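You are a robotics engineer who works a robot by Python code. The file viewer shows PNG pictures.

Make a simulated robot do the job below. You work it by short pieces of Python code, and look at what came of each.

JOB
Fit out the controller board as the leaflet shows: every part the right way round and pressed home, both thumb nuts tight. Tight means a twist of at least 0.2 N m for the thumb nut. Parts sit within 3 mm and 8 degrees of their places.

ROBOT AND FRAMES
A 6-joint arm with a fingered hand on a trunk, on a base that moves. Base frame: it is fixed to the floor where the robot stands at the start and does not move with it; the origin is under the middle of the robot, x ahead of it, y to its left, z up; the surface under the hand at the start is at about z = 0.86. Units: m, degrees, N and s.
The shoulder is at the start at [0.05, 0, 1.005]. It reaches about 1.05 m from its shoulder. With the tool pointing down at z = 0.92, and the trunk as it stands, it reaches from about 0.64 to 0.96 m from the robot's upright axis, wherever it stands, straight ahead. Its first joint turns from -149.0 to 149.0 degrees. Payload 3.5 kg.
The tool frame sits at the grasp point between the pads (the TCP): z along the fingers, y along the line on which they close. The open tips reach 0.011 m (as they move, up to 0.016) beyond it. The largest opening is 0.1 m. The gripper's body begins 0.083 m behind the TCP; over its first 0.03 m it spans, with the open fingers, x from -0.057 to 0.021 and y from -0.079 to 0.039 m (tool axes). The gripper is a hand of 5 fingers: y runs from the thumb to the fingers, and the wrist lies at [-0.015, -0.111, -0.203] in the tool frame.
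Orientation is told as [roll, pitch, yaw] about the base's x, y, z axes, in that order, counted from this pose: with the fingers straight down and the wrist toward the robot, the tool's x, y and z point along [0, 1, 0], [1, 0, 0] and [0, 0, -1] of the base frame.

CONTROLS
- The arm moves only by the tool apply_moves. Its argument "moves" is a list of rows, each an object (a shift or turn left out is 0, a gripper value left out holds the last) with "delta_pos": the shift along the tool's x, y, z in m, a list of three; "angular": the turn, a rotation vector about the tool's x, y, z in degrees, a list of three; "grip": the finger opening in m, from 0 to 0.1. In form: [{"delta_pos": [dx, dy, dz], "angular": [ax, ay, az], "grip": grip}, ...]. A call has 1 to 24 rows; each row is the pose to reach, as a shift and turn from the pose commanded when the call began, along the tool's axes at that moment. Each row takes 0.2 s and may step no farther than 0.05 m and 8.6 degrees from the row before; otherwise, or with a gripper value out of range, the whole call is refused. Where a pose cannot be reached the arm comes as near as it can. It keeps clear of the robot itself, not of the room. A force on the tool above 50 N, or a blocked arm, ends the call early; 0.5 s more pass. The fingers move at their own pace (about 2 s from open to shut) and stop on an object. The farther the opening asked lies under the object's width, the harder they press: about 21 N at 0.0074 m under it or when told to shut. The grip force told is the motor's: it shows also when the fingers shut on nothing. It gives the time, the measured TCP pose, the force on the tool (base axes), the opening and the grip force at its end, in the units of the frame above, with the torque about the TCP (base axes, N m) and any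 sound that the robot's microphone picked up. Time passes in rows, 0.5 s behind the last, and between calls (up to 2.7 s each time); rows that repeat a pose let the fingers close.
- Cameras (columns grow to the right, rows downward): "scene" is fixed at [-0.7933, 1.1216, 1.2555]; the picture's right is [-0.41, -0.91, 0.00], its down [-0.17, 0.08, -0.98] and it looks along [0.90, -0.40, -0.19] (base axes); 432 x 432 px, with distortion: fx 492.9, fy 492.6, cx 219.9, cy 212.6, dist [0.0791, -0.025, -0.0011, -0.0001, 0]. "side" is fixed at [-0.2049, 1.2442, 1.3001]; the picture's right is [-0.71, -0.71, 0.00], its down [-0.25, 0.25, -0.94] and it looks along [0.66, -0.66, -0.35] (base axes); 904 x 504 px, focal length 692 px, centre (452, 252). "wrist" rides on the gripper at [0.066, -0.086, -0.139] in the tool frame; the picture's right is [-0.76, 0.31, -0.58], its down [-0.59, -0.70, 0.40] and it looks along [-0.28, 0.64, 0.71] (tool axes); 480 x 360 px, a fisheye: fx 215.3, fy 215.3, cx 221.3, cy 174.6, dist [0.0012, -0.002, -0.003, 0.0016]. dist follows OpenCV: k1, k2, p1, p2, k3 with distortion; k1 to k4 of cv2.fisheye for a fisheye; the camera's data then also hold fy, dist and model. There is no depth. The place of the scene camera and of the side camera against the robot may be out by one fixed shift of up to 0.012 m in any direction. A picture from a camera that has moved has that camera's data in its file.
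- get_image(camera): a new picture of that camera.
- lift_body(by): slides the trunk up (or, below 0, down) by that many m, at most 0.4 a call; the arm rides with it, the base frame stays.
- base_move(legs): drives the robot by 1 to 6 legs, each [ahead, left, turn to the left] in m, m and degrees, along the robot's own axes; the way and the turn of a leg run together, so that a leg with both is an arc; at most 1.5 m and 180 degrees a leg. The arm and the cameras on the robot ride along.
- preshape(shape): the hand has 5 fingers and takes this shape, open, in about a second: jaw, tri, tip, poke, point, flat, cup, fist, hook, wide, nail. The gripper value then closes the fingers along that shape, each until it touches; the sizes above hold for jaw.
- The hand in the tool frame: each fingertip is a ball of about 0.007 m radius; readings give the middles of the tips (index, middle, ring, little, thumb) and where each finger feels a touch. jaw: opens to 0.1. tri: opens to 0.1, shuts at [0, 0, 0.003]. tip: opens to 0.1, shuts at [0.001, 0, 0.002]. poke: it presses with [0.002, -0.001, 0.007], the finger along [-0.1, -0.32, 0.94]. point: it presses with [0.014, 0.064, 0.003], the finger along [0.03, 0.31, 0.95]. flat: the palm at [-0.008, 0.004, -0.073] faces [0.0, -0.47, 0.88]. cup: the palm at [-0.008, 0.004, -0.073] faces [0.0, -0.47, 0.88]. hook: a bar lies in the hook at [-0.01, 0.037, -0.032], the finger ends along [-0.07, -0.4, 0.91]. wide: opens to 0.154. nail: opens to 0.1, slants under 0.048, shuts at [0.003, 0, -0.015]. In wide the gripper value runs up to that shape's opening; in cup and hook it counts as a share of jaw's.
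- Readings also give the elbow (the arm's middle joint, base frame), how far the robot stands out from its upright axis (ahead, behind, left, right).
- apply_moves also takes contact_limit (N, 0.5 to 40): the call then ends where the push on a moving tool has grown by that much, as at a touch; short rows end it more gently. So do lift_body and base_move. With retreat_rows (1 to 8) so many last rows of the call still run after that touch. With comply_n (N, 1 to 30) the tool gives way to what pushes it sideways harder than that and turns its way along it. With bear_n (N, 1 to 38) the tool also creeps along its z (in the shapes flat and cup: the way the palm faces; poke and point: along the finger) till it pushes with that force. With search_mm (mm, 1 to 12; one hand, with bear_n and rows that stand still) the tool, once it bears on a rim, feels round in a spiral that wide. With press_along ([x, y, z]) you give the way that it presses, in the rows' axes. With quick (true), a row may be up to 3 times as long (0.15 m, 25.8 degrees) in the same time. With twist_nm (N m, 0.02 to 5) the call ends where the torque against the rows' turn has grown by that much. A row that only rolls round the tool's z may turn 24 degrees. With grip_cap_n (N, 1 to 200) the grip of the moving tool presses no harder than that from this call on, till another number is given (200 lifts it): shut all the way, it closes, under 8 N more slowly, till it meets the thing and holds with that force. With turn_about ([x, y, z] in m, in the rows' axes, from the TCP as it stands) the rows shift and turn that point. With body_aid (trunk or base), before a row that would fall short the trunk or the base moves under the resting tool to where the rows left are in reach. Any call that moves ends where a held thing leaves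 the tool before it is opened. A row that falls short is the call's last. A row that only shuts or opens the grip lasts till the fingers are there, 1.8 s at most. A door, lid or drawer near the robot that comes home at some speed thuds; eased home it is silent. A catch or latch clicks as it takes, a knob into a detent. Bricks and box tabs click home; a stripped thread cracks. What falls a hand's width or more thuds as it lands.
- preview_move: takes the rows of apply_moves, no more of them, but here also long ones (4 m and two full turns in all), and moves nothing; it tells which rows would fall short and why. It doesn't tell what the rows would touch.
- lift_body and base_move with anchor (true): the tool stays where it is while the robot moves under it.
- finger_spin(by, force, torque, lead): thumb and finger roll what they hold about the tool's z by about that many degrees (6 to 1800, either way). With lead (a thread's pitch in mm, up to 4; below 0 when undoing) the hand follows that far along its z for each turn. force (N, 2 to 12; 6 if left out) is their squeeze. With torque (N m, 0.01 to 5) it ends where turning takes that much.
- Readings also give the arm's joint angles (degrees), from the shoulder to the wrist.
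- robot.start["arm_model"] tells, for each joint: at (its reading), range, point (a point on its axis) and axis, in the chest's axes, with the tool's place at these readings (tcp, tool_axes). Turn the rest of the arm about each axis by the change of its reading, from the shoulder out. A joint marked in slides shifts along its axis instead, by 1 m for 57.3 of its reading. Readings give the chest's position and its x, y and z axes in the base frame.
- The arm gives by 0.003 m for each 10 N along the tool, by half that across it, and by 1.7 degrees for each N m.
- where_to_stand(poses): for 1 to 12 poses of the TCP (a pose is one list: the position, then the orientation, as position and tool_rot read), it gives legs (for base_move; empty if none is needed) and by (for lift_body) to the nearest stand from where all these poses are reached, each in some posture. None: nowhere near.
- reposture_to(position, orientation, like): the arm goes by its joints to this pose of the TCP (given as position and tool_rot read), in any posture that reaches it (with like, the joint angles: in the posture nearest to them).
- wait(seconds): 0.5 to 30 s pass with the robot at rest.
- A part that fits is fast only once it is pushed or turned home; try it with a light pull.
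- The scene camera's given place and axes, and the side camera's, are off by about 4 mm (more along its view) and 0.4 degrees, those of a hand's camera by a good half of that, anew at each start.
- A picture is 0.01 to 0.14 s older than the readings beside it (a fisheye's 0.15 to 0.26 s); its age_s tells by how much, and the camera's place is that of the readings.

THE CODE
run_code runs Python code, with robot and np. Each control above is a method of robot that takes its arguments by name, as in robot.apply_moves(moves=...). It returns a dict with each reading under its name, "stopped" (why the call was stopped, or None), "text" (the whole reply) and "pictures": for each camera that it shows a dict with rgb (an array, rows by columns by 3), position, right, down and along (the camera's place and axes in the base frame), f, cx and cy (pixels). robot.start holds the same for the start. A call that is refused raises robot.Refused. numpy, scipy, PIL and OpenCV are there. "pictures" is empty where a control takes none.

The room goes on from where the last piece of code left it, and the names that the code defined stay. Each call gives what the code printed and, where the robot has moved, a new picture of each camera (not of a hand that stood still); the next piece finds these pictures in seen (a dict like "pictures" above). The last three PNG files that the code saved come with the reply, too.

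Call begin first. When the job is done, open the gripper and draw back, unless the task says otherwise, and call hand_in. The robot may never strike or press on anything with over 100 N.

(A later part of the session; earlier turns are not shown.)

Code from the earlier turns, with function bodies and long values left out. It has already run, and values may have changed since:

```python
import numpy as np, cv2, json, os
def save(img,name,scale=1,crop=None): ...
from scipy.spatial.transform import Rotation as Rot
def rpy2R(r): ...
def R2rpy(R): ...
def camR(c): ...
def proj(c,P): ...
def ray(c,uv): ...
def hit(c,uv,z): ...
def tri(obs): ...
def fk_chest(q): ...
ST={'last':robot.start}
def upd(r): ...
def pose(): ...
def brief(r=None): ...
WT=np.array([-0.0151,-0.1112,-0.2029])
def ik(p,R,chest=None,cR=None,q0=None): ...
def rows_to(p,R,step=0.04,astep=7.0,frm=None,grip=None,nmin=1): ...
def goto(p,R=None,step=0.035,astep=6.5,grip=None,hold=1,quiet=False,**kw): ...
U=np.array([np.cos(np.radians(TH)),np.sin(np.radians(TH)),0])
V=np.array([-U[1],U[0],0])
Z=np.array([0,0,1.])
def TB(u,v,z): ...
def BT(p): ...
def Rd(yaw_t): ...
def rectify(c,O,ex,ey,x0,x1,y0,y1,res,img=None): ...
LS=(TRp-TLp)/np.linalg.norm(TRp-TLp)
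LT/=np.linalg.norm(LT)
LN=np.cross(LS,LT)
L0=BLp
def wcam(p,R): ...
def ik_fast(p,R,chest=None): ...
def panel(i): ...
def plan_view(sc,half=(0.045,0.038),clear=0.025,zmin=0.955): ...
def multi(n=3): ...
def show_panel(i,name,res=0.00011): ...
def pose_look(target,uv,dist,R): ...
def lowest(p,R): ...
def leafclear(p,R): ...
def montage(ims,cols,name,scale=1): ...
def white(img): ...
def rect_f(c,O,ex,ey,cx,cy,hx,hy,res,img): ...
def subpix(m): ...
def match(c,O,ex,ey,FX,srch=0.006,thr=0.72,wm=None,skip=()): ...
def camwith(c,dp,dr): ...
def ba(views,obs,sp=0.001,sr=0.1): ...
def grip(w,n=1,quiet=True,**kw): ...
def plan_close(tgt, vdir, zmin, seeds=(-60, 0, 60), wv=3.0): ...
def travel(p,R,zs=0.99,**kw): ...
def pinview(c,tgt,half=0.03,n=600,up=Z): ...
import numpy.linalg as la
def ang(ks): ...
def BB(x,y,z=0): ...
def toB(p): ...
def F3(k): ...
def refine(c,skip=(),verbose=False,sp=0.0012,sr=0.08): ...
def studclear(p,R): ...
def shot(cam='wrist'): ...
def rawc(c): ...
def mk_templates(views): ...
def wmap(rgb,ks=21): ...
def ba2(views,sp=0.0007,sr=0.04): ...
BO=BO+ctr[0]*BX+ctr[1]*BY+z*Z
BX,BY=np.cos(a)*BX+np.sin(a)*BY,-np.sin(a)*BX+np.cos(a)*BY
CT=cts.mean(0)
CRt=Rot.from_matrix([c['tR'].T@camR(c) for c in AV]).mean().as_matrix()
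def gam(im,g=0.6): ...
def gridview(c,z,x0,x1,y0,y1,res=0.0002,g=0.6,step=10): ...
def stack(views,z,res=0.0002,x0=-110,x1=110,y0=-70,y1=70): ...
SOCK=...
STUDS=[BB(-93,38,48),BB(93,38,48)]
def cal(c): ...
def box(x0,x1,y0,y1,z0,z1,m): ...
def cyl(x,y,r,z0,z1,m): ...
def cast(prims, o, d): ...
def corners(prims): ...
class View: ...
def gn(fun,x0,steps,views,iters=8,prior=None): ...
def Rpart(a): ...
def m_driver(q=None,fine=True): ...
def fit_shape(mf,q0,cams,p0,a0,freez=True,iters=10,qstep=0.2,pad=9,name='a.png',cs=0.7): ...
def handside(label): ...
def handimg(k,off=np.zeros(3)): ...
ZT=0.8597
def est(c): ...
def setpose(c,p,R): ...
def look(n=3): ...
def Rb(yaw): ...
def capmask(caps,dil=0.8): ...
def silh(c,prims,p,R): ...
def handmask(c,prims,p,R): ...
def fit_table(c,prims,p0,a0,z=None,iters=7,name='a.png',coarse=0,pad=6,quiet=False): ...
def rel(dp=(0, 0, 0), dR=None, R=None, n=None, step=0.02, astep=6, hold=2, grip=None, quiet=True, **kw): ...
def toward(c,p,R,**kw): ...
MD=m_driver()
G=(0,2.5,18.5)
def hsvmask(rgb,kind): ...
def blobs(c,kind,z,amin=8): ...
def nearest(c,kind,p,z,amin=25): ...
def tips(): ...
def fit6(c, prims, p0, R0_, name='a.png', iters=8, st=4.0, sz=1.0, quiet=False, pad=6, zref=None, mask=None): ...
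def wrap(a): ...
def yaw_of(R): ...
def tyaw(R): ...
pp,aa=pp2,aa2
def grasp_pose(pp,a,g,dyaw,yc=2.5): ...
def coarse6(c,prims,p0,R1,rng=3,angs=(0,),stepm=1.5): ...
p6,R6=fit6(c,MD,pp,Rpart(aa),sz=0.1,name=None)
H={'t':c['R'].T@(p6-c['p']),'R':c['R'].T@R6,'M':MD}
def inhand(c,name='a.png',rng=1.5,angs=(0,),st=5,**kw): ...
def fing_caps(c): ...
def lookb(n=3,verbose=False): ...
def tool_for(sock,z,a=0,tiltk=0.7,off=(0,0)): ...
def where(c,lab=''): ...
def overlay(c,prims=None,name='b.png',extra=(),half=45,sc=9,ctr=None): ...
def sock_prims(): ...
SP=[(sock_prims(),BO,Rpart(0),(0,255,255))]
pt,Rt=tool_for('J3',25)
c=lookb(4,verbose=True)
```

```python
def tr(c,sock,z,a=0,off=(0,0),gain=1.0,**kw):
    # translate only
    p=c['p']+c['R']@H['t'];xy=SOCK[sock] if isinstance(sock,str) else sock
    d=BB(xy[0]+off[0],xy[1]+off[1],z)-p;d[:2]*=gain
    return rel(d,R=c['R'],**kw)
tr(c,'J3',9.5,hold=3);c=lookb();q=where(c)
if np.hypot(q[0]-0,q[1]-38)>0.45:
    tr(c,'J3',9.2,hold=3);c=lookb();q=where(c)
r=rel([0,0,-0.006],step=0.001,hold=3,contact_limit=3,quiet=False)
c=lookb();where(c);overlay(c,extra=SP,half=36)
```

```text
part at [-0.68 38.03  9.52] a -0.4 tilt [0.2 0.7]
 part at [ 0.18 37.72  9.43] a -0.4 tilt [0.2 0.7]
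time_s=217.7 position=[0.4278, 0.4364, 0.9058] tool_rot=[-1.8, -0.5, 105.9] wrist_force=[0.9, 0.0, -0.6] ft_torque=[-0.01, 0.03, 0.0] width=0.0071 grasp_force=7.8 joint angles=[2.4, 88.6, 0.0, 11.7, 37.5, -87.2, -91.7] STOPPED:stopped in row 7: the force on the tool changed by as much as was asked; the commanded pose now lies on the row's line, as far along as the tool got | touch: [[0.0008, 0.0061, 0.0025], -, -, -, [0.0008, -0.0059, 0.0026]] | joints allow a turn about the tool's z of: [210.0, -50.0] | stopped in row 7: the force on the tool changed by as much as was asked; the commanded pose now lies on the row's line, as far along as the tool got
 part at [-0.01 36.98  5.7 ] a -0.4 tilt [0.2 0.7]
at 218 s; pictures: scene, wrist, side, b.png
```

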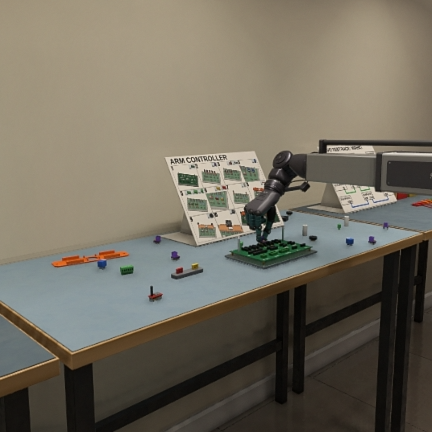

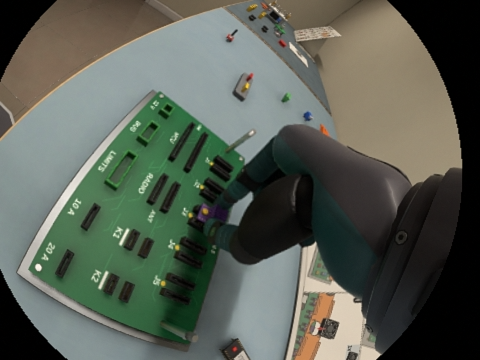

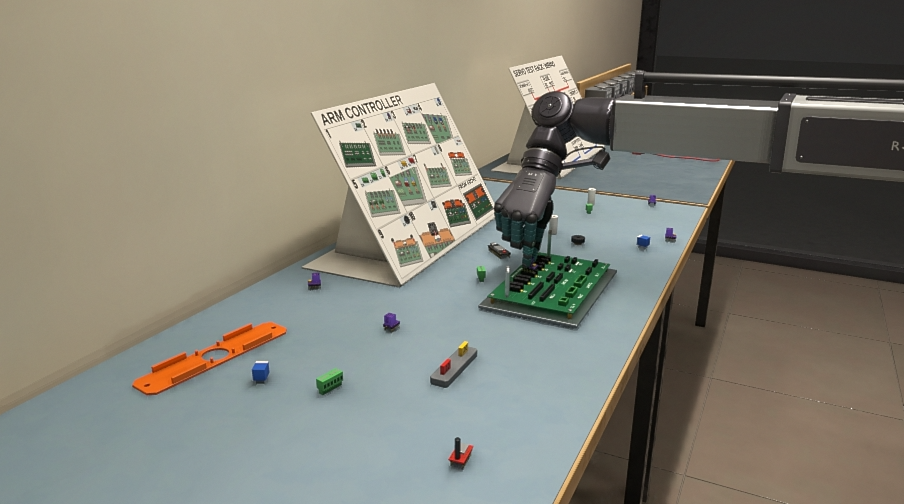

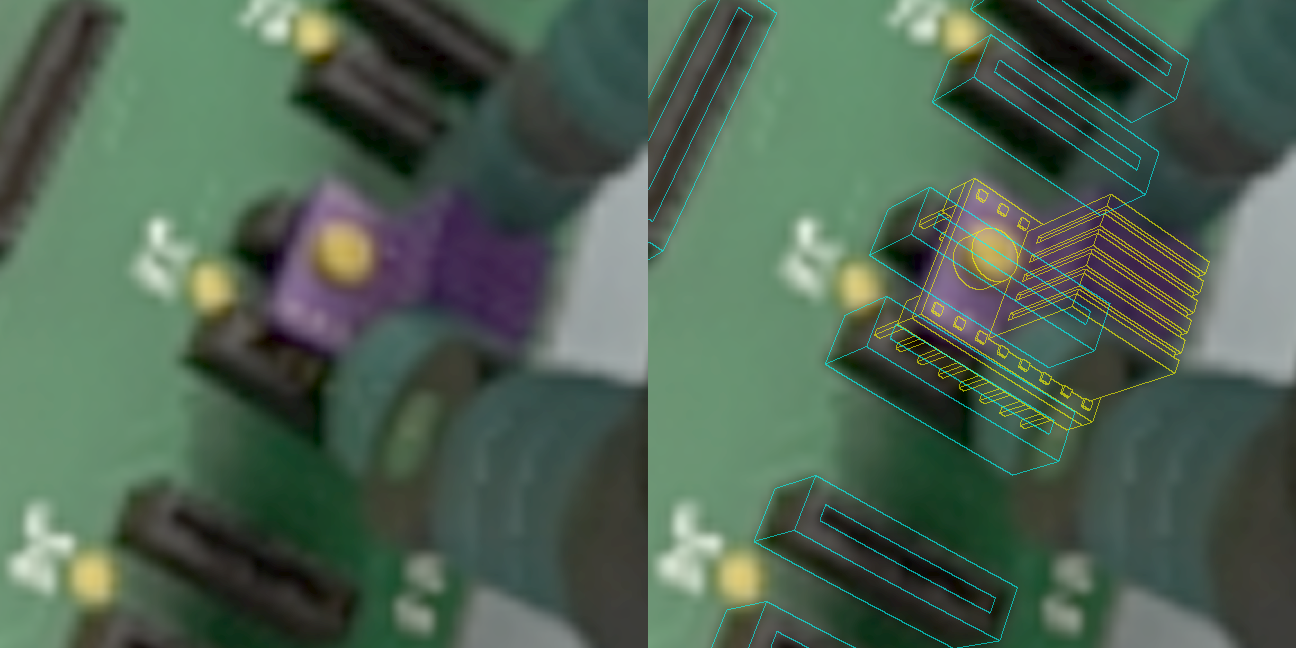

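```python
def bear(F,n=8,**kw):
    r=upd(robot.apply_moves(moves=[{} for i in range(n)],bear_n=F,**kw));brief(r);return r
r=bear(6,10);c=lookb();where(c)
r=bear(10,10);c=lookb();where(c);overlay(c,extra=SP,half=36)
```

```text
time_s=219.8 position=[0.4282, 0.4367, 0.9005] tool_rot=[-1.8, -0.5, 105.9] wrist_force=[3.4, 0.5, 5.0] ft_torque=[0.02, 0.03, 0.0] width=0.0067 grasp_force=7.3 joint angles=[2.4, 88.2, 0.0, 11.7, 37.5, -86.8, -92.0] | mean force: [2.73, -0.47, 3.86] | touch: [[0.0009, 0.0064, 0.0024], -, -, -, [-0.0006, -0.0058, 0.0036]] | joints allow a turn about the tool's z of: [210.0, -50.0] | heard: snap
 part at [ 0.38 37.71  0.86] a -0.5 tilt [0.2 0.6]
time_s=222.1 position=[0.4291, 0.4385, 0.9026] tool_rot=[-2.0, -0.5, 105.9] wrist_force=[3.2, -1.1, 9.3] ft_torque=[-0.01, 0.01, 0.0] width=0.0067 grasp_force=7.6 joint angles=[2.4, 88.1, 0.0, 11.7, 37.5, -86.7, -92.0] | mean force: [3.23, -1.08, 9.16] | touch: [[0.0015, 0.0051, 0.0017], -, -, -, [0.0, -0.006, 0.0027]] | joints allow a turn about the tool's z of: [210.0, -50.0]
 part at [ 0.27 37.84  0.25] a -0.5 tilt [0.2 0.5]
at 222 s; pictures: scene, wrist, side, b.png
```

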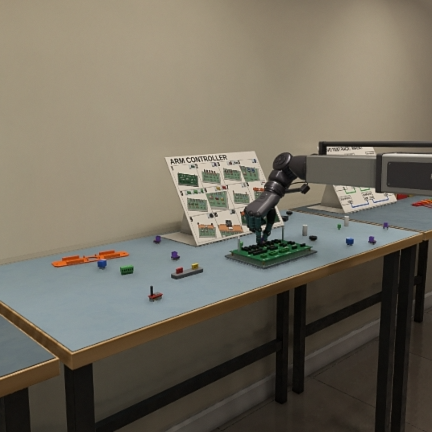

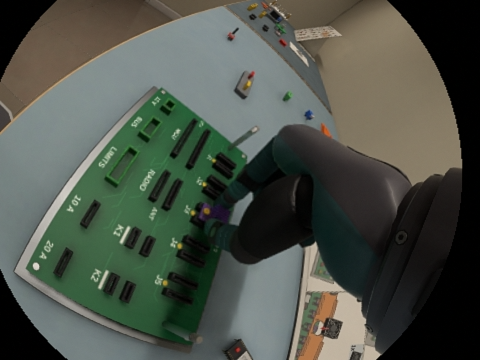

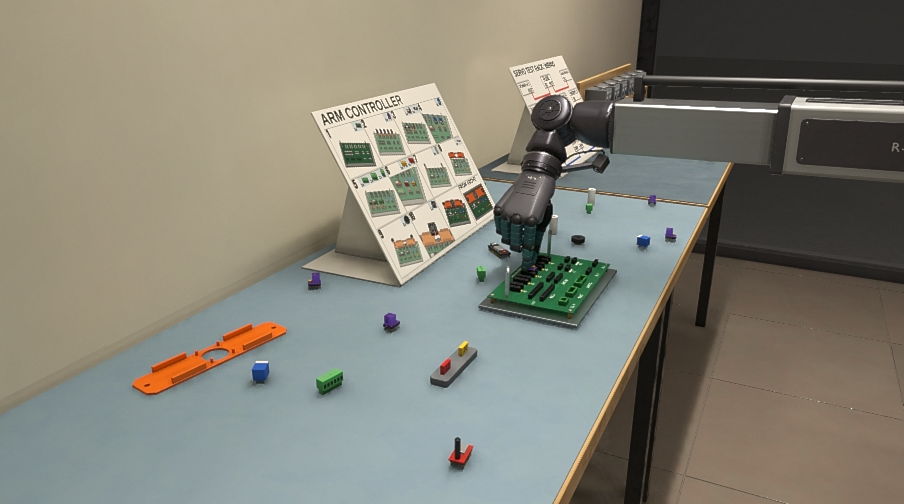

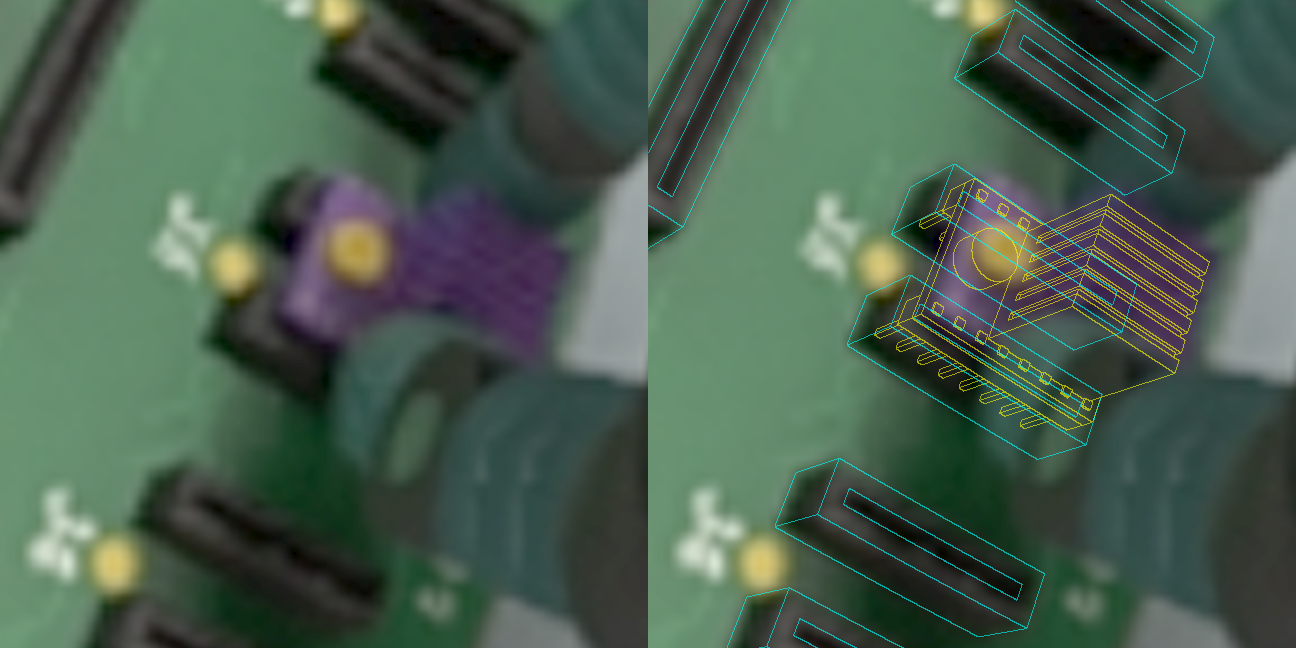

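```python
def release(wd,up=0.05,unload=0.002):
    if unload: rel([0,0,unload],hold=1)
    grip(wd,2);tips()
    r=rel([0,0,0.012],step=0.004,hold=1,contact_limit=6)
    if not r['stopped']: r=rel([0,0,up-0.012],step=0.015,hold=3)
    return r
def seated(sock,M,a=0,z=2,name='a.png',c=None):
    c=lookb(4) if c is None else c
    x,y=SOCK[sock]
    # model = part + its sockets, on the board
    sp=[(k,A-np.array([x,y,0]),B-np.array([x,y,0]),m+10) for k,A,B,m in sock_prims() if abs((A[0]+B[0])/2-x)<10 and abs((A[1]+B[1])/2-y)<10]
    def mk(q):
        d=np.array(q[:3]);return [(k,A+d,B+(d if k=='b' else d*[0,0,1]),m) for k,A,B,m in M]+sp
    p0=BB(x,y,0);R=Rpart(a);v=View(c,mk([0,0,z]),p0,R,pad=2,mask=handmask(c,mk([0,0,z]),p0,R))
    xx,rms,sd=gn(lambda q:v.resid(mk([0,0,q[0]]),p0,R),[z],[0.3],[v],6)
    if name: montage(v.show(mk([0,0,xx[0]]),p0,R),3,name)
    print('seated',sock,'z',xx.round(2),'rms',round(rms,1))
    return c
release(0.020)
c=seated('J3',MD)
```

```text
w 0.0255 F 0.0 idx [ 1.4 17.2  2.1] mid [ -9.1 -13.2 -33.4] th [  0.  -17.8   2.9] touch None
seated J3 z [2.16] rms 8.5
at 228 s; pictures: scene, wrist, side, a.png
```

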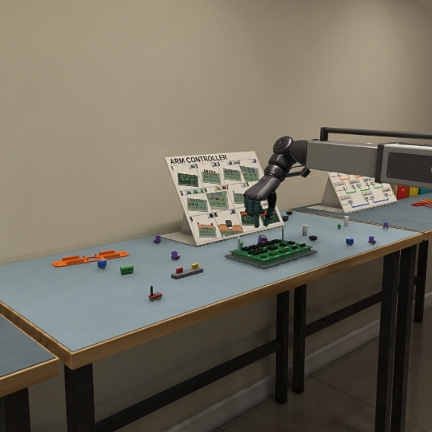

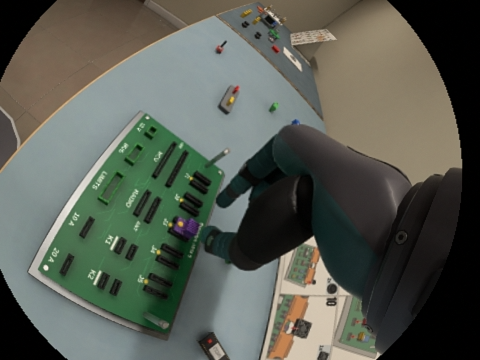

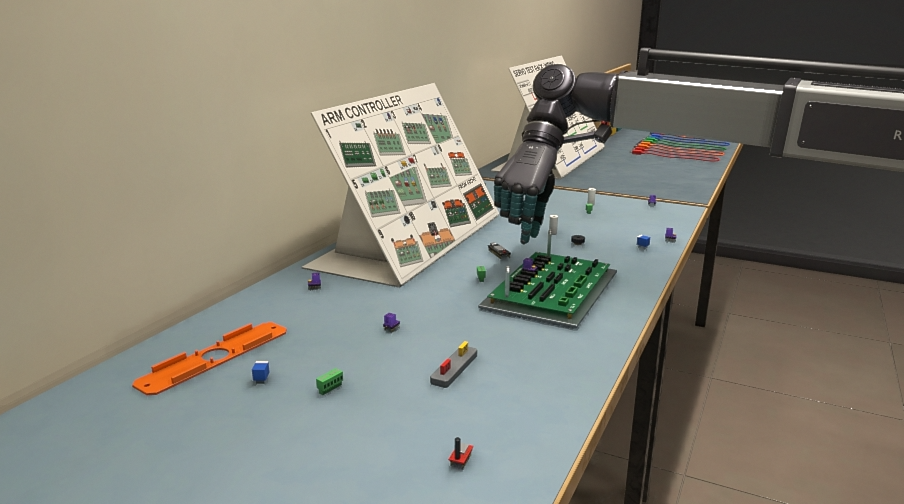

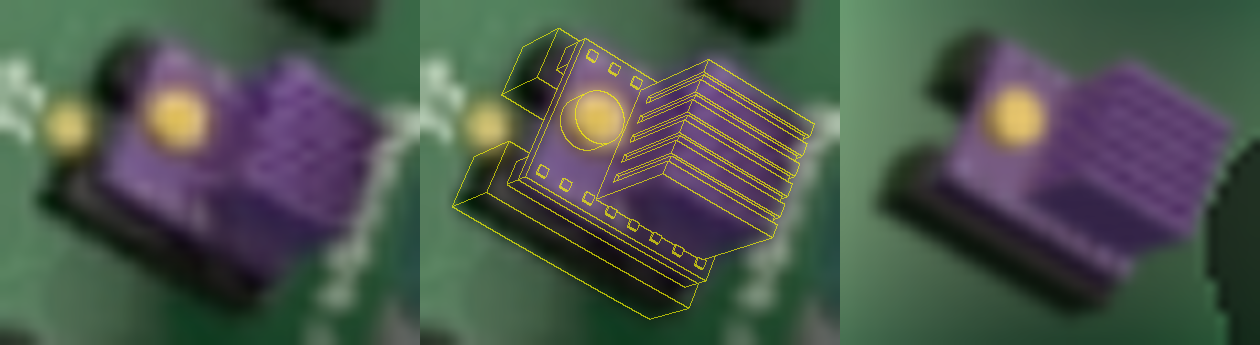

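```python
def hand_spheres(w=0.02,shape='tip'):
    h=w*500;S_=[]
    def cap(a,b,r):
        a=np.array(a,float);b=np.array(b,float)
        for t_ in np.linspace(0,1,max(2,int(la.norm(b-a)/(r*0.6))+1)): S_.append(np.r_[a+(b-a)*t_,r])
    yt=-(h+7.5);yi=h+7
    cap([0,yt,3],[0,yt-14,-13],7.5);cap([0,yt-14,-13],[0,0.6*yt-27.5,-47],9.5);cap([0,0.6*yt-27.5,-47],[0,-30,-85],14)
    if shape=='tip': cap([0,yi,3],[0,yi+8,-30],6.8);cap([0,yi+8,-30],[3,30,-72],8)
    else:
        for sx in(1,-1): cap([sx*8.7,yi,3],[sx*8.7,yi+11,-29],7);cap([sx*8.7,yi+11,-29],[sx*8.7,30,-72],8)
    nf=len(S_)
    for x,z_ in ([(-9,-32)] if shape=='tip' else [])+[(-24,-40),(-36,-48)]:
        cap([x,-16,z_],[x-2,30,z_],7.5);cap([x-2,30,z_],[x-3,28,-75],8)
    for x in(5,-15,-36): cap([x,22,-82],[x,-50,-130],21)
    cap([-15,-72,-151],[-15,-100,-188],42);S_.append(np.r_[WT*1000,62]);S_.append(np.r_[CT*1000,26])
    return np.array(S_)/1000,nf
def dist_box(Pw,O,ax,lo,hi):
    q=(Pw-O)@ax;return la.norm(np.maximum(0,np.maximum(lo-q,q-hi)),axis=1)
LAX=np.array([LS,LT,LN]).T
def clearance(p,R,w=0.02,shape='tip',chest=None):
    S_,nf=hand_spheres(w,shape);Pw=p+S_[:,:3]@R.T;r=S_[:,3]
    L,a,d,sh=ik_fast(p,R,chest);wp=p+R@WT
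    arm=wp[None]-d[None]*np.arange(0.05,L,0.03)[:,None];Pa=np.r_[Pw,arm];ra=np.r_[r,np.where(np.arange(len(arm))<6,0.055,0.07)]
    leaf=(dist_box(Pa,L0,LAX,np.array([-0.004,0,-0.014]),np.array([0.41,0.315,0.002]))-ra).min()
    sup=(dist_box(Pa,TB(0,0,0),np.array([U,V,Z]).T,np.array([0.8,0.02,0.86]),np.array([0.9,0.33,1.0]))-ra).min()
    wall=(0.955-Pa@U-ra).min()
    st=min((la.norm(np.c_[Pw[:,:2]-s_[:2],np.maximum(0,Pw[:,2]-s_[2])],axis=1)-r-0.0025).min() for s_ in STUDS)
    return dict(leaf=round(min(leaf,sup),3),wall=round(wall,3),stud=round(st,4))
def ik0(p,R,chest=None):
    L,a,d,sh=ik_fast(p,R,chest);cR=np.array(ST['last']['chest axes']).T;dc=cR.T@d
    yw=wrap(np.degrees(np.arctan2(R[1,1],R[0,1])-np.arctan2(d[1],d[0])))
    q0=[-np.degrees(np.arctan2(dc[1],dc[0])),90+np.degrees(np.arcsin(dc[2])),0,(L-0.48)*57.3,37*np.sin(np.radians(yw)),-a,-yw]
    return ik(p,R,chest=chest,q0=q0)
def chk(p,R,lab='',**kw):
    q,m=ik0(p,R,kw.get('chest'));print(lab,'tcp',BT(p).round(3),'yaw',round(tyaw(R)),'q',q.round(0),'margin',round(m),clearance(p,R,**kw))
def path_ok(p,R,**kw):
    p0,Ra=pose();rv=Rot.from_matrix(R@Ra.T).as_rotvec();out=[]
    for t_ in np.linspace(0,1,15):
        pp_=p0+(p-p0)*t_;RR=Rot.from_rotvec(rv*t_).as_matrix()@Ra;cl=clearance(pp_,RR,**kw);L,a,d,sh=ik_fast(pp_,RR)
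        out.append([cl['leaf'],cl['wall'],cl['stud'],L-0.483,0.805-L,(114-a)/1000])
    return np.min(out,0)
def fly(p,R,zs=0.985,quiet=True,hold=3):
    # up, across (yaw through the middle of the range), down
    p0,Ra=pose()
    if p0[2]<zs-0.01: 
        r=goto(np.r_[p0[:2],zs],Ra,quiet=True,hold=1)
        if r['stopped']: raise RuntimeError('stopped')
    p0,Ra=pose();pu=np.r_[p[:2],max(zs,p[2])]
    wps=[(pu,R)]
    y0,y1=tyaw(Ra),tyaw(R)
    if abs(y1-y0)>120: wps=[((p0+pu)/2,Rb((y0+y1)/2))]+wps
    for k,(a_,b_) in enumerate(wps):
        ok=path_ok(a_,b_)
        if ok[:3].min()<0.008 or ok[3:].min()<-0.002: raise RuntimeError('path not clear %s'%ok)
        r=goto(a_,b_,quiet=True,hold=0 if k<len(wps)-1 else 3)
        if r['stopped']: raise RuntimeError('stopped')
    if pu[2]-p[2]>0.002: r=goto(p,R,step=0.02,hold=hold,quiet=quiet)
    return r
def scan_angle(c,prims,p,zc,step=15,period=360):
    # p: guess of the centre of the part's bounding box
    ctr=(corners(prims).min(0)+corners(prims).max(0))/2*[1,1,0];res=[]
    big=[box(*(lambda r_:(-r_,r_,-r_,r_))(la.norm(corners(prims)[:,:2],axis=1).max()*0.8),0,corners(prims)[:,2].max(),0)]
    p=np.r_[p[:2],ZT];v=View(c,big,p,Rpart(0),pad=5,ss=2,mask=handmask(c,prims,p,Rpart(0)))
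    for a in np.arange(0,period,step):
        best=None
        for dx in(-2,0,2):
            for dy in(-2,0,2):
                pp_=p+np.array([dx,dy,0])/1000;e=np.sqrt((v.resid(prims,pp_,Rpart(a))**2).mean())
                if best is None or e<best[0]: best=(e,a,pp_)
        res.append(best)
    res.sort(key=lambda x:x[0]);print('scan',[(round(x[0],1),int(wrap(x[1]))) for x in res[:5]])
    return res[0][2],wrap(res[0][1])
def view_pose(tgt,yaw,h=0.06,uv=(150,215)):
    R=Rb(yaw);d=ray(wcam(np.zeros(3),R),uv)[0];cz=ZT+h+(R@CT)[2]
    return tgt-d*(tgt[2]-cz)/d[2]-R@CT,R
tg=TB(0.658,0.50,0.875)
pv,Rv=view_pose(tg,10);chk(pv,Rv)
```

```text
tcp [0.679 0.461 0.92 ] yaw 10 q [-18.  90.   0.  15.  -6. -53.  10.] margin 39 {'leaf': np.float64(0.071), 'wall': np.float64(0.227), 'stud': np.float64(0.1183)}
at 228 s; pictures: none, as the robot has not moved
```

```python
grip(0.026,1)
fly(pv,Rv)
c=look();q_,d_=nearest(c,'purple',tg,ZT+0.015);print(BT(q_),d_)
pp,aa=scan_angle(c,MD,q_,0);pp,aa=fit_table(c,MD,pp,aa)
for dy in(90,-90,0,180): chk(*grasp_pose(pp,aa,G,dy,yc=0),lab=str(dy))
```

```text
[0.6591 0.5047 0.8747] 0.004781748347752082
scan [(np.float64(7.2), 90), (np.float64(8.1), 75), (np.float64(8.5), 105), (np.float64(9.6), 60), (np.float64(10.1), 120)]
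fit [0.6603 0.503  0.8597] a 87.0 rms 4.7 sd [0.05 0.05 0.31] in tool mm [44.6 -9.1 60.1]
90 tcp [0.66  0.506 0.881] yaw 177 q [ -20.   88.    0.   28.   16. -121. -153.] margin -87 {'leaf': np.float64(0.058), 'wall': np.float64(0.121), 'stud': np.float64(0.1431)}
-90 tcp [0.66  0.504 0.881] yaw -3 q [-24.  87.   0.  15. -20. -55.  34.] margin 36 {'leaf': np.float64(0.1), 'wall': np.float64(0.251), 'stud': np.float64(0.1223)}
0 tcp [0.661 0.505 0.881] yaw 87 q [-14.  87.   0.  20.  36. -78. -78.] margin -11 {'leaf': np.float64(0.095), 'wall': np.float64(0.222), 'stud': np.float64(0.0847)}
180 tcp [0.659 0.506 0.881] yaw -93 q [ -29.   87.    0.   24.  -32. -106.  118.] margin -47 {'leaf': np.float64(0.122), 'wall': np.float64(0.197), 'stud': np.float64(0.1205)}
at 234 s; pictures: scene, wrist, side, a.png
```

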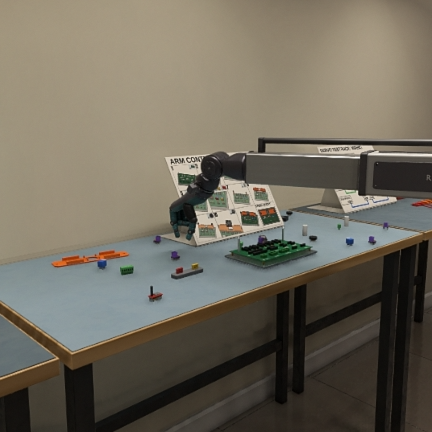

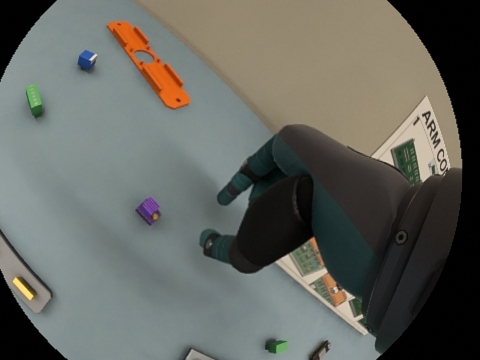

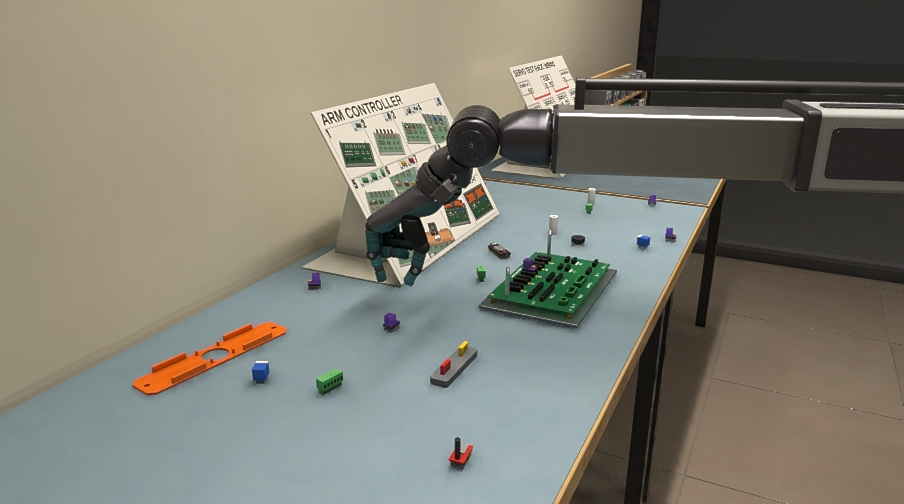

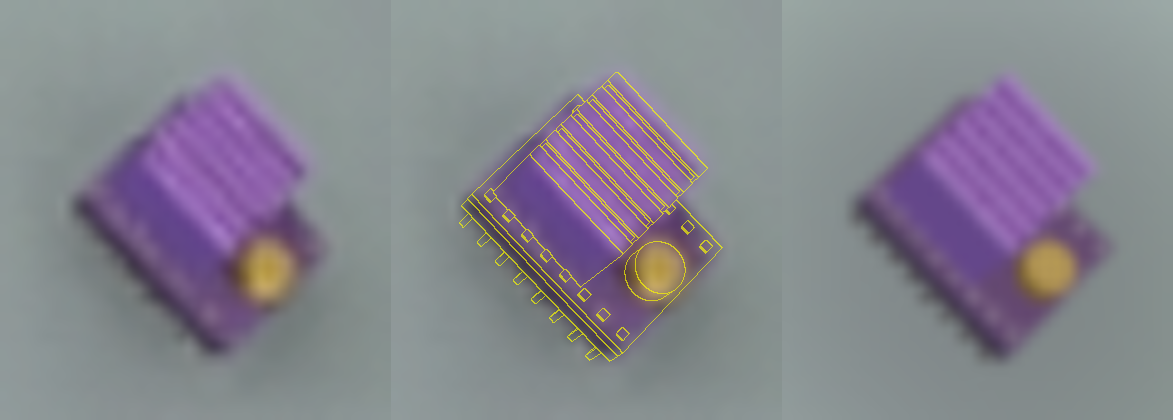

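```python
def grasp_pose(pp,a,g,dyaw,yc=0.0,lean=0):
    R=Rb(a+dyaw)@Rot.from_euler('x',lean,degrees=True).as_matrix()
    return pp+Rpart(a)@np.array(g)/1000-R@np.array([0.001,yc/1000,0.0028]),R
for g in((0,2.5,18.5),(0,3,19.5),(0,4,19.5)):
    for lean in(0,-4,4):
        p_,R_=grasp_pose(BB(64,38,1.0),0,g,-90,lean=lean)
        print(g,lean,[clearance(p_,R_,w=w_)['stud'] for w_ in(0.008,0.016,0.02)],ik0(p_,R_)[0].round(0))
p_,R_=grasp_pose(BB(64,38,1.0),0,(0,3,21),0);print(clearance(p_,R_,w=0.01))
p_,R_=grasp_pose(BB(-64,38,1.0),0,(0,3,21),0);print(clearance(p_,R_,w=0.01))
```

```text
(0, 2.5, 18.5) 0 [np.float64(0.0005), np.float64(-0.003), np.float64(-0.0044)] [-11.  88.   0.  11. -36. -95. 100.]
(0, 2.5, 18.5) -4 [np.float64(0.0022), np.float64(-0.0002), np.float64(-0.0019)] [-13.  88.   0.  11. -40. -96. 101.]
(0, 2.5, 18.5) 4 [np.float64(-0.0021), np.float64(-0.0057), np.float64(-0.0071)] [-10.  89.   0.  11. -33. -95.  99.]
(0, 3, 19.5) 0 [np.float64(0.001), np.float64(-0.0022), np.float64(-0.0038)] [-11.  88.   0.  11. -36. -96. 100.]
(0, 3, 19.5) -4 [np.float64(0.0025), np.float64(0.0003), np.float64(-0.0015)] [-13.  88.   0.  11. -40. -96. 101.]
(0, 3, 19.5) 4 [np.float64(-0.0016), np.float64(-0.0049), np.float64(-0.0061)] [-10.  89.   0.  11. -33. -95.  99.]
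(0, 4, 19.5) 0 [np.float64(0.0004), np.float64(-0.002), np.float64(-0.0034)] [-11.  88.   0.  11. -36. -96. 100.]
(0, 4, 19.5) -4 [np.float64(0.0019), np.float64(0.0006), np.float64(-0.0011)] [-13.  88.   0.  12. -40. -96. 101.]
(0, 4, 19.5) 4 [np.float64(-0.0013), np.float64(-0.0045), np.float64(-0.0056)] [-10.  89.   0.  11. -33. -95.  99.]
{'leaf': np.float64(0.152), 'wall': np.float64(0.366), 'stud': np.float64(0.0072)}
{'leaf': np.float64(0.156), 'wall': np.float64(0.366), 'stud': np.float64(0.0215)}
at 234 s; pictures: none, as the robot has not moved
```

```python
def contrast(c,prims,p,R):
    s=silh(c,prims,p,R)>0;m=handmask(c,prims,p,R)>0
    ring=(cv2.dilate(s.astype(np.uint8),np.ones((9,9),np.uint8))>0)&~(cv2.dilate(s.astype(np.uint8),np.ones((3,3),np.uint8))>0)
    I=c['rgb'].astype(float);b=np.median(I[ring&m],0);return np.median(la.norm(I[s&m]-b,axis=1))
def pick(M,pp,aa,G,dyaw,wopen,wclose,cap=8,lean=0,z0=None,lift=0.04,hover=0.03,yc=0.0,closesteps=None,fly_=True,stop_before=False):
    z0=ZT if z0 is None else z0
    pg,Rg=grasp_pose(pp,aa,G,dyaw,yc,lean)
    grip(wopen,1)
    if fly_: fly(pg+(hover+0.012)*Z,Rg)
    for k in range(4):
        c=look();p2,a2=fit_table(c,M,pp,aa,z=z0,coarse=2,name='a.png',quiet=True);ct=contrast(c,M,p2,Rpart(a2))
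        print(' hover',k,BT(p2),round(a2,1),'contrast',round(ct))
        if ct<22 or la.norm(p2-pp)>0.006: raise RuntimeError('part not where expected')
        pp,aa=p2,a2;pg,Rg=grasp_pose(pp,aa,G,dyaw,yc,lean)
        if k==0: toward(c,pg+hover*0.6*Z,Rg,hold=3,grip=wopen);continue
        if k==1:
            r=toward(c,pg,Rg,hold=3,step=0.006,contact_limit=4)
            if r['stopped']: raise RuntimeError('contact on the way down')
            continue
        e=(pg-c['p'])*1000;ea=wrap(tyaw(Rg)-tyaw(c['R']));print('  err',e.round(1),round(ea,1))
        if k==2 and (np.abs(e).max()>0.7 or abs(ea)>1.5): toward(c,pg,Rg,hold=3);continue
        break
    hz=c['p'][2]-z0
    if stop_before: return pp,aa
    for wd in (closesteps or [wclose]):
        grip(wd,2,grip_cap_n=cap)
    upd(robot.wait(seconds=0.8));tips()
    c=look();p1,R1=coarse6(c,M,pp,Rpart(aa),3,(-8,0,8))
    p6,R6=fit6(c,M,p1,R1,sz=0.1,name='b.png',zref=z0)
    H.clear();H.update(t=c['R'].T@(p6-c['p']),R=c['R'].T@R6,M=M)
    if lift:
        rel([0,0,0.012],step=0.004,hold=0);rel([0,0,lift-0.012],step=0.012,hold=3);tips()
        c=look(4);inhand(c,name='c.png')
    return pp,aa
pick(MD,pp,aa,G,-90,0.025,0.004,closesteps=[0.012,0.004])
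```

```text
hover 0 [0.6609 0.5039 0.8597] 85.9 contrast 76
 hover 1 [0.6603 0.5029 0.8597] 85.3 contrast 58
 hover 2 [0.6601 0.5037 0.8597] 86.1 contrast 46
  err [-0.2  0.6  1.3] 0.8
 hover 3 [0.6611 0.5024 0.8597] 85.9 contrast 45
  err [ 0.4 -0.7 -0.5] 0.1
  w 0.0063 F 6.9 idx [0.9 8.3 2.2] mid [ -8.3 -15.8 -49.1] th [ -0.4 -13.    3.5] touch [[0.8, 4.8, 2.8], None, None, None, [1.7, -7.7, 3.8]]
fit6 in tool [-2.6  0.  21.9] axis in tool deg [ 0.3 -0.4] a 87.1 rel yaw -91.3 rms 2.9 sd [0.14 0.09 0.07 0.61 0.58 0.62]
  w 0.0064 F 7.5 idx [1.8 9.7 2.1] mid [ -8.3 -15.8 -49.1] th [  1.4 -11.8   2.9] touch [[2.0, 6.2, 3.2], None, None, None, [1.7, -5.9, 2.9]]
fit6 in tool [-2.1  0.5 22. ] axis in tool deg [0.7 3.3] a 87.5 rel yaw -91.6 rms 3.1 sd [0.11 0.07 0.07 0.41 0.66 0.4 ]
at 248 s; pictures: scene, wrist, side, a.png, b.png, c.png
```

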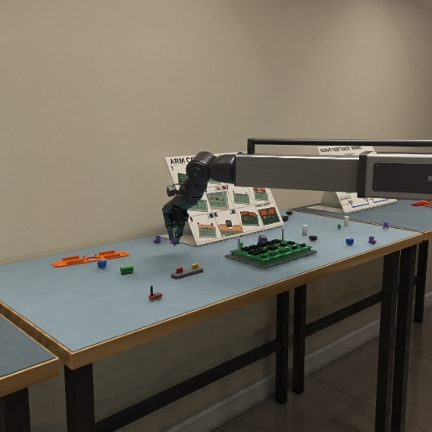

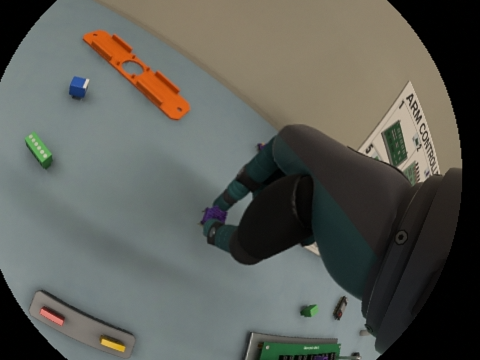

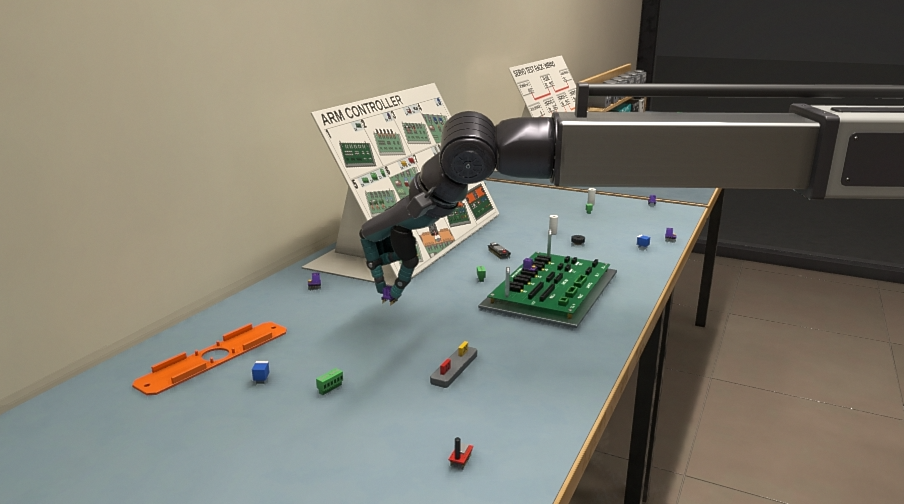

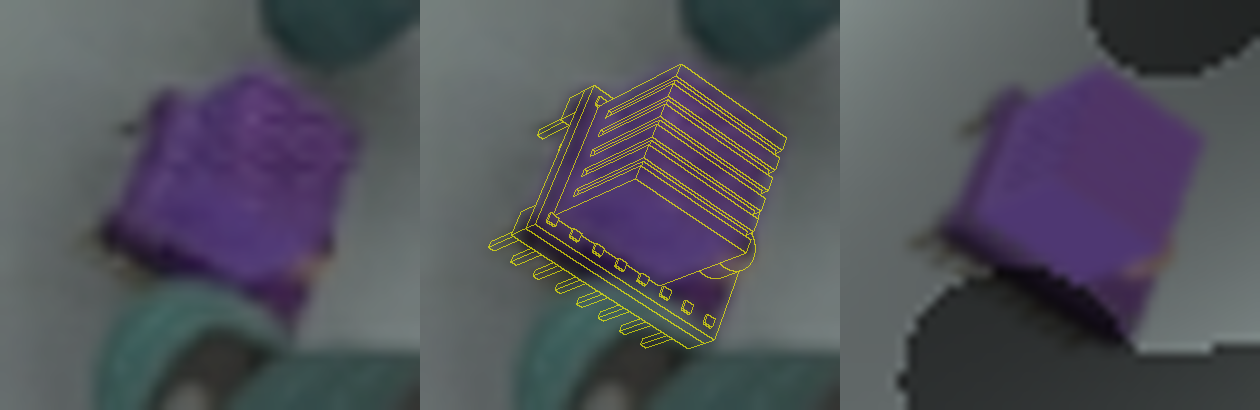

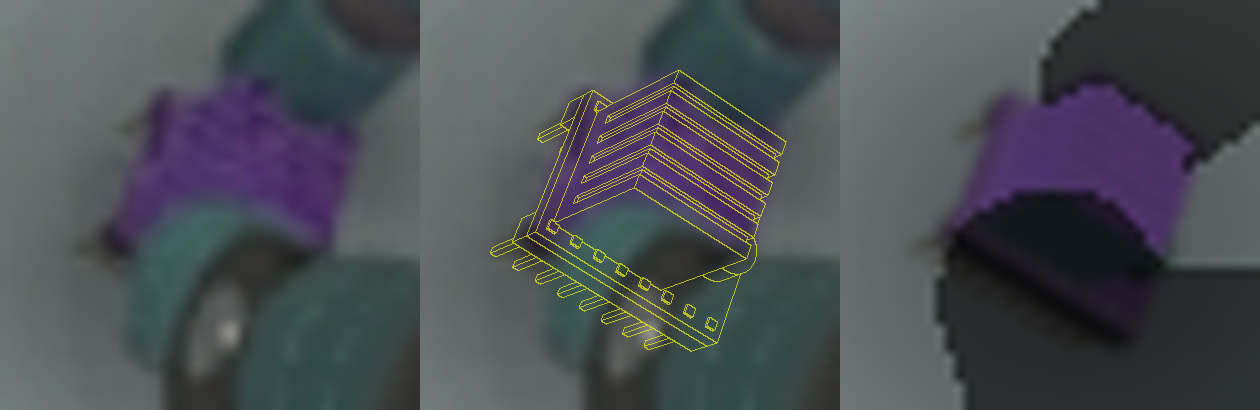

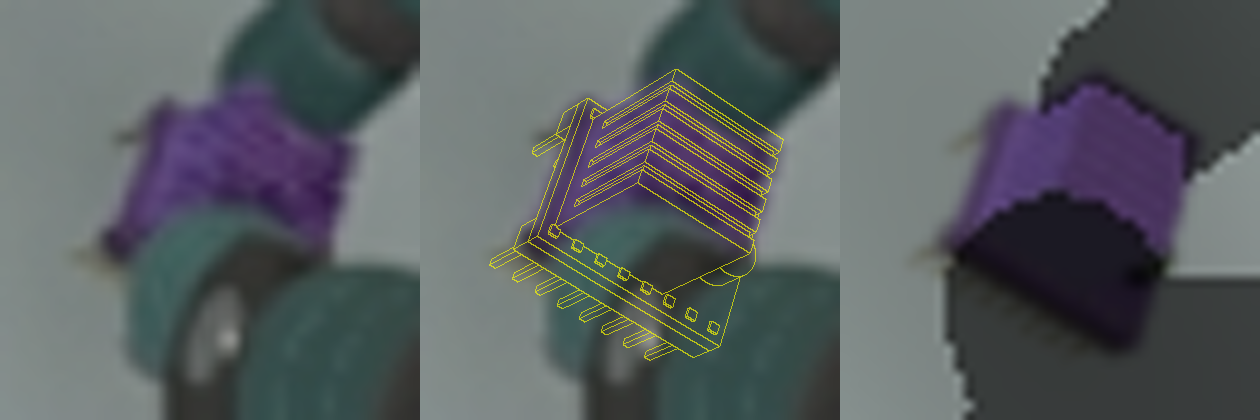

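```python
def align(sock,a=0,zs=(22,12,9.3),tol=0.45,tiltk=0.7,off=(0,0),first=True):
    xy=np.array(SOCK[sock] if isinstance(sock,str) else sock)+np.array(off)
    if first:
        pt,Rt=tool_for(sock,zs[0],a,tiltk,off);fly(pt,Rt,zs=max(0.975,pt[2]+0.01))
    c=lookb();where(c)
    toward(c,*tool_for(sock,zs[1],a,tiltk,off),step=0.005,hold=3,contact_limit=4)
    c=lookb();where(c)
    for k in range(3):
        r=tr(c,sock,zs[2],off=off,gain=1 if k==0 else 0.75,hold=3);c=lookb();q=where(c)
        if la.norm(q[:2]-xy)<tol: break
    return c
fly(TB(0.56,0.44,0.95),Rb(-90));tips()
c=look(6);inhand(c,st=2.5,name='a.png')
c=align('J2');overlay(c,extra=SP,half=36)
```

```text
w 0.0066 F 7.5 idx [ 1.4 10.2  2.1] mid [ -8.3 -15.8 -49.1] th [  1.1 -12.4   2.9] touch [[1.0, 6.1, 2.6], None, None, None, [1.3, -6.2, 3.3]]
fit6 in tool [-2.  -0.2 22. ] axis in tool deg [0.6 3.3] a 0.7 rel yaw -90.5 rms 6.5 sd [0.1  0.19 0.15 0.98 0.58 0.73]
 part at [-33.03  38.03  22.46] a 0.1 tilt [0.6 0.3]
 part at [-31.54  38.92  11.49] a 0.1 tilt [ 1. -0.]
 part at [-32.12  37.12   9.72] a 0.2 tilt [ 0.9 -0.1]
 part at [-31.47  37.78   9.53] a 0.2 tilt [ 0.9 -0.1]
 part at [-31.8   37.55   9.15] a 0.1 tilt [ 1.  -0.1]
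at 261 s; pictures: scene, wrist, side, a.png, b.png
```

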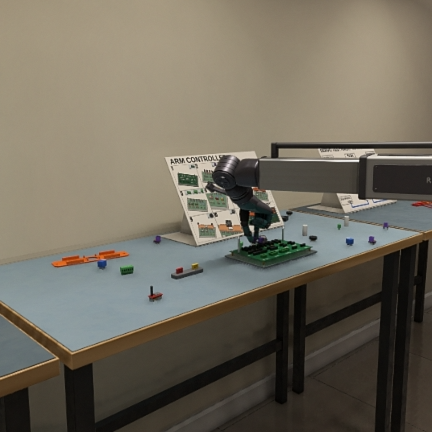

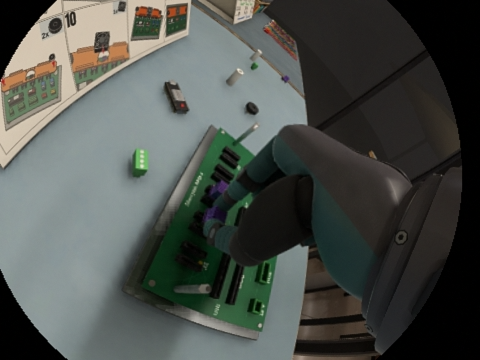

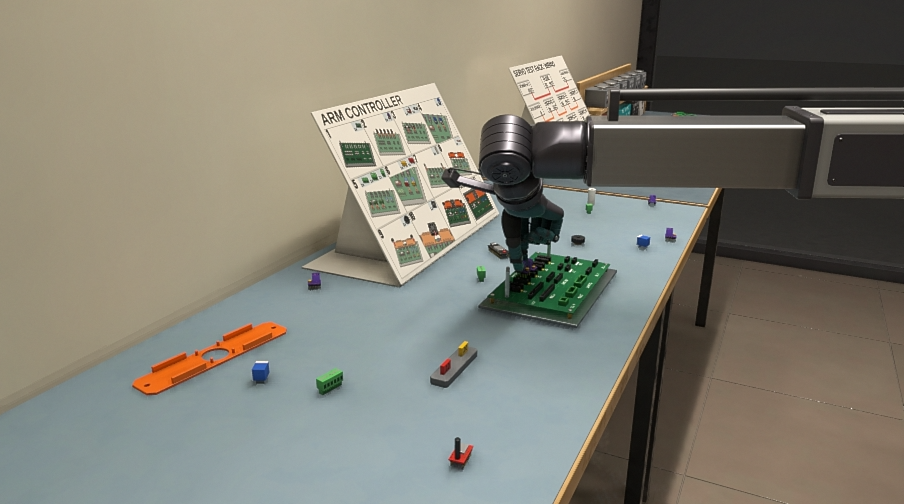

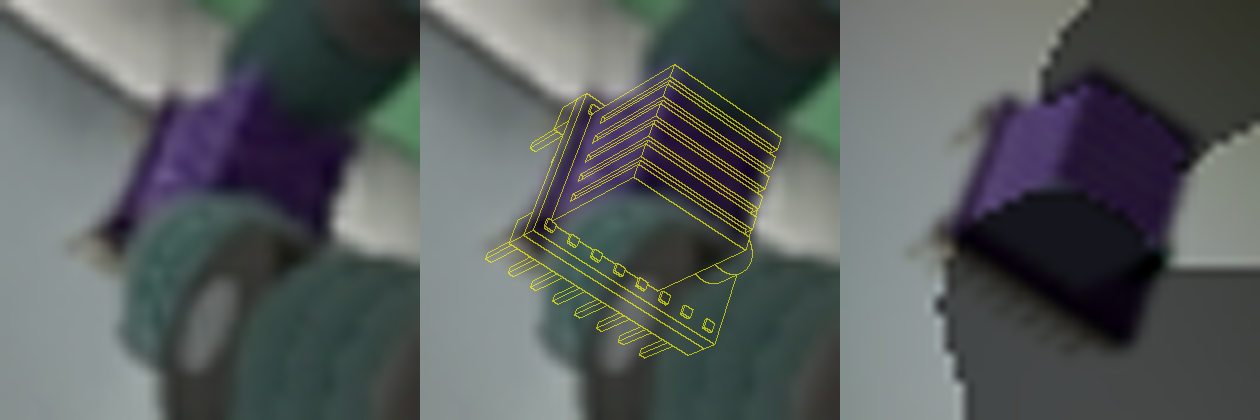

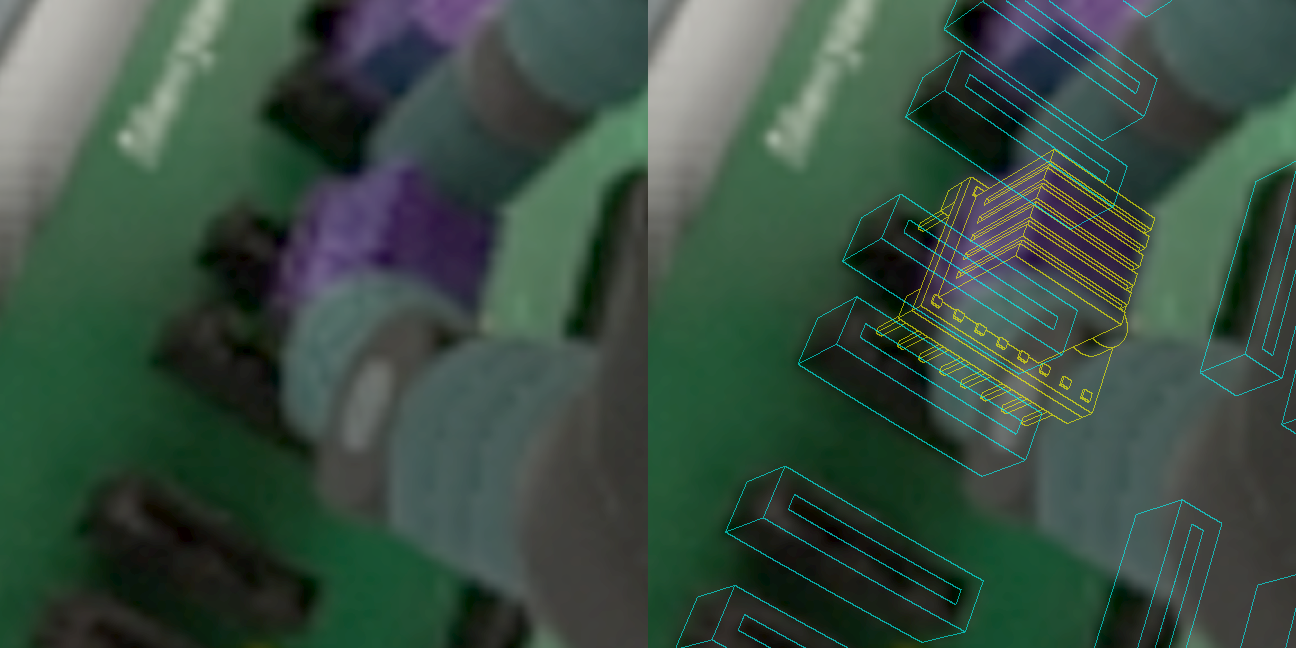

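```python
def insert(zok=6.4,F=(6,10),depth=0.006,lim=3):
    r=rel([0,0,-depth],step=0.001,hold=3,contact_limit=lim)
    c=lookb();q=where(c,'after touch')
    if q[2]>zok:
        overlay(c,extra=SP,half=36);print('NOT IN');return False
    snap=False
    for f in F:
        r=bear(f,10);snap|='heard' in r['text'];c=lookb();q=where(c,'bear %g'%f)
    overlay(c,extra=SP,half=36)
    return snap
ok=insert()
if ok:
    release(0.019);c=seated('J2',MD)
```

```text
time_s=263.5 position=[0.4152, 0.4672, 0.9076] tool_rot=[0.7, -2.4, -71.6] wrist_force=[-0.8, -0.3, 0.0] ft_torque=[-0.04, 0.0, 0.01] width=0.0081 grasp_force=8.4 joint angles=[-19.6, 88.4, 0.0, 12.8, -37.6, -100.7, 107.0] STOPPED:stopped in row 8: the force on the tool changed by as much as was asked; the commanded pose now lies on the row's line, as far along as the tool got | touch: [[0.001, 0.0066, 0.0024], -, -, -, [0.0008, -0.006, 0.0028]] | joints allow a turn about the tool's z of: [30.0, -230.0] | stopped in row 8: the force on the tool changed by as much as was asked; the commanded pose now lies on the row's line, as far along as the tool got
after touch part at [-32.23  37.92   4.94] a 0.1 tilt [ 0.9 -0.1]
time_s=265.6 position=[0.4162, 0.467, 0.9024] tool_rot=[0.7, -2.3, -71.6] wrist_force=[0.7, -1.5, 5.2] ft_torque=[0.02, 0.01, -0.02] width=0.0077 grasp_force=7.6 joint angles=[-19.5, 88.0, 0.0, 12.8, -37.5, -100.3, 107.2] | mean force: [0.84, -0.87, 3.75] | touch: [[0.0011, 0.0065, 0.0023], -, -, -, [0.0007, -0.0057, 0.002]] | joints allow a turn about the tool's z of: [30.0, -230.0] | heard: snap
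bear 6 part at [-31.46  38.24  -0.02] a 0.1 tilt [ 0.9 -0.1]
time_s=267.8 position=[0.4161, 0.4674, 0.9024] tool_rot=[0.7, -2.3, -71.6] wrist_force=[1.4, -1.7, 9.8] ft_torque=[0.04, 0.0, -0.05] width=0.0077 grasp_force=8.1 joint angles=[-19.6, 87.9, 0.0, 12.8, -37.6, -100.2, 107.3] | mean force: [1.1, -0.45, 9.32] | touch: [[0.0009, 0.0062, 0.002], -, -, -, [0.0018, -0.0063, 0.0014]] | joints allow a turn about the tool's z of: [30.0, -230.0]
bear 10 part at [-31.68  38.32  -0.76] a 0.1 tilt [ 0.9 -0.1]
  w 0.0194 F 0.1 idx [-0.8 15.8  3.2] mid [ -8.2 -12.2 -34.5] th [ -0.5 -17.9   2.4] touch None
seated J2 z [1.89] rms 5.2
at 273 s; pictures: scene, wrist, side, b.png, a.png
```

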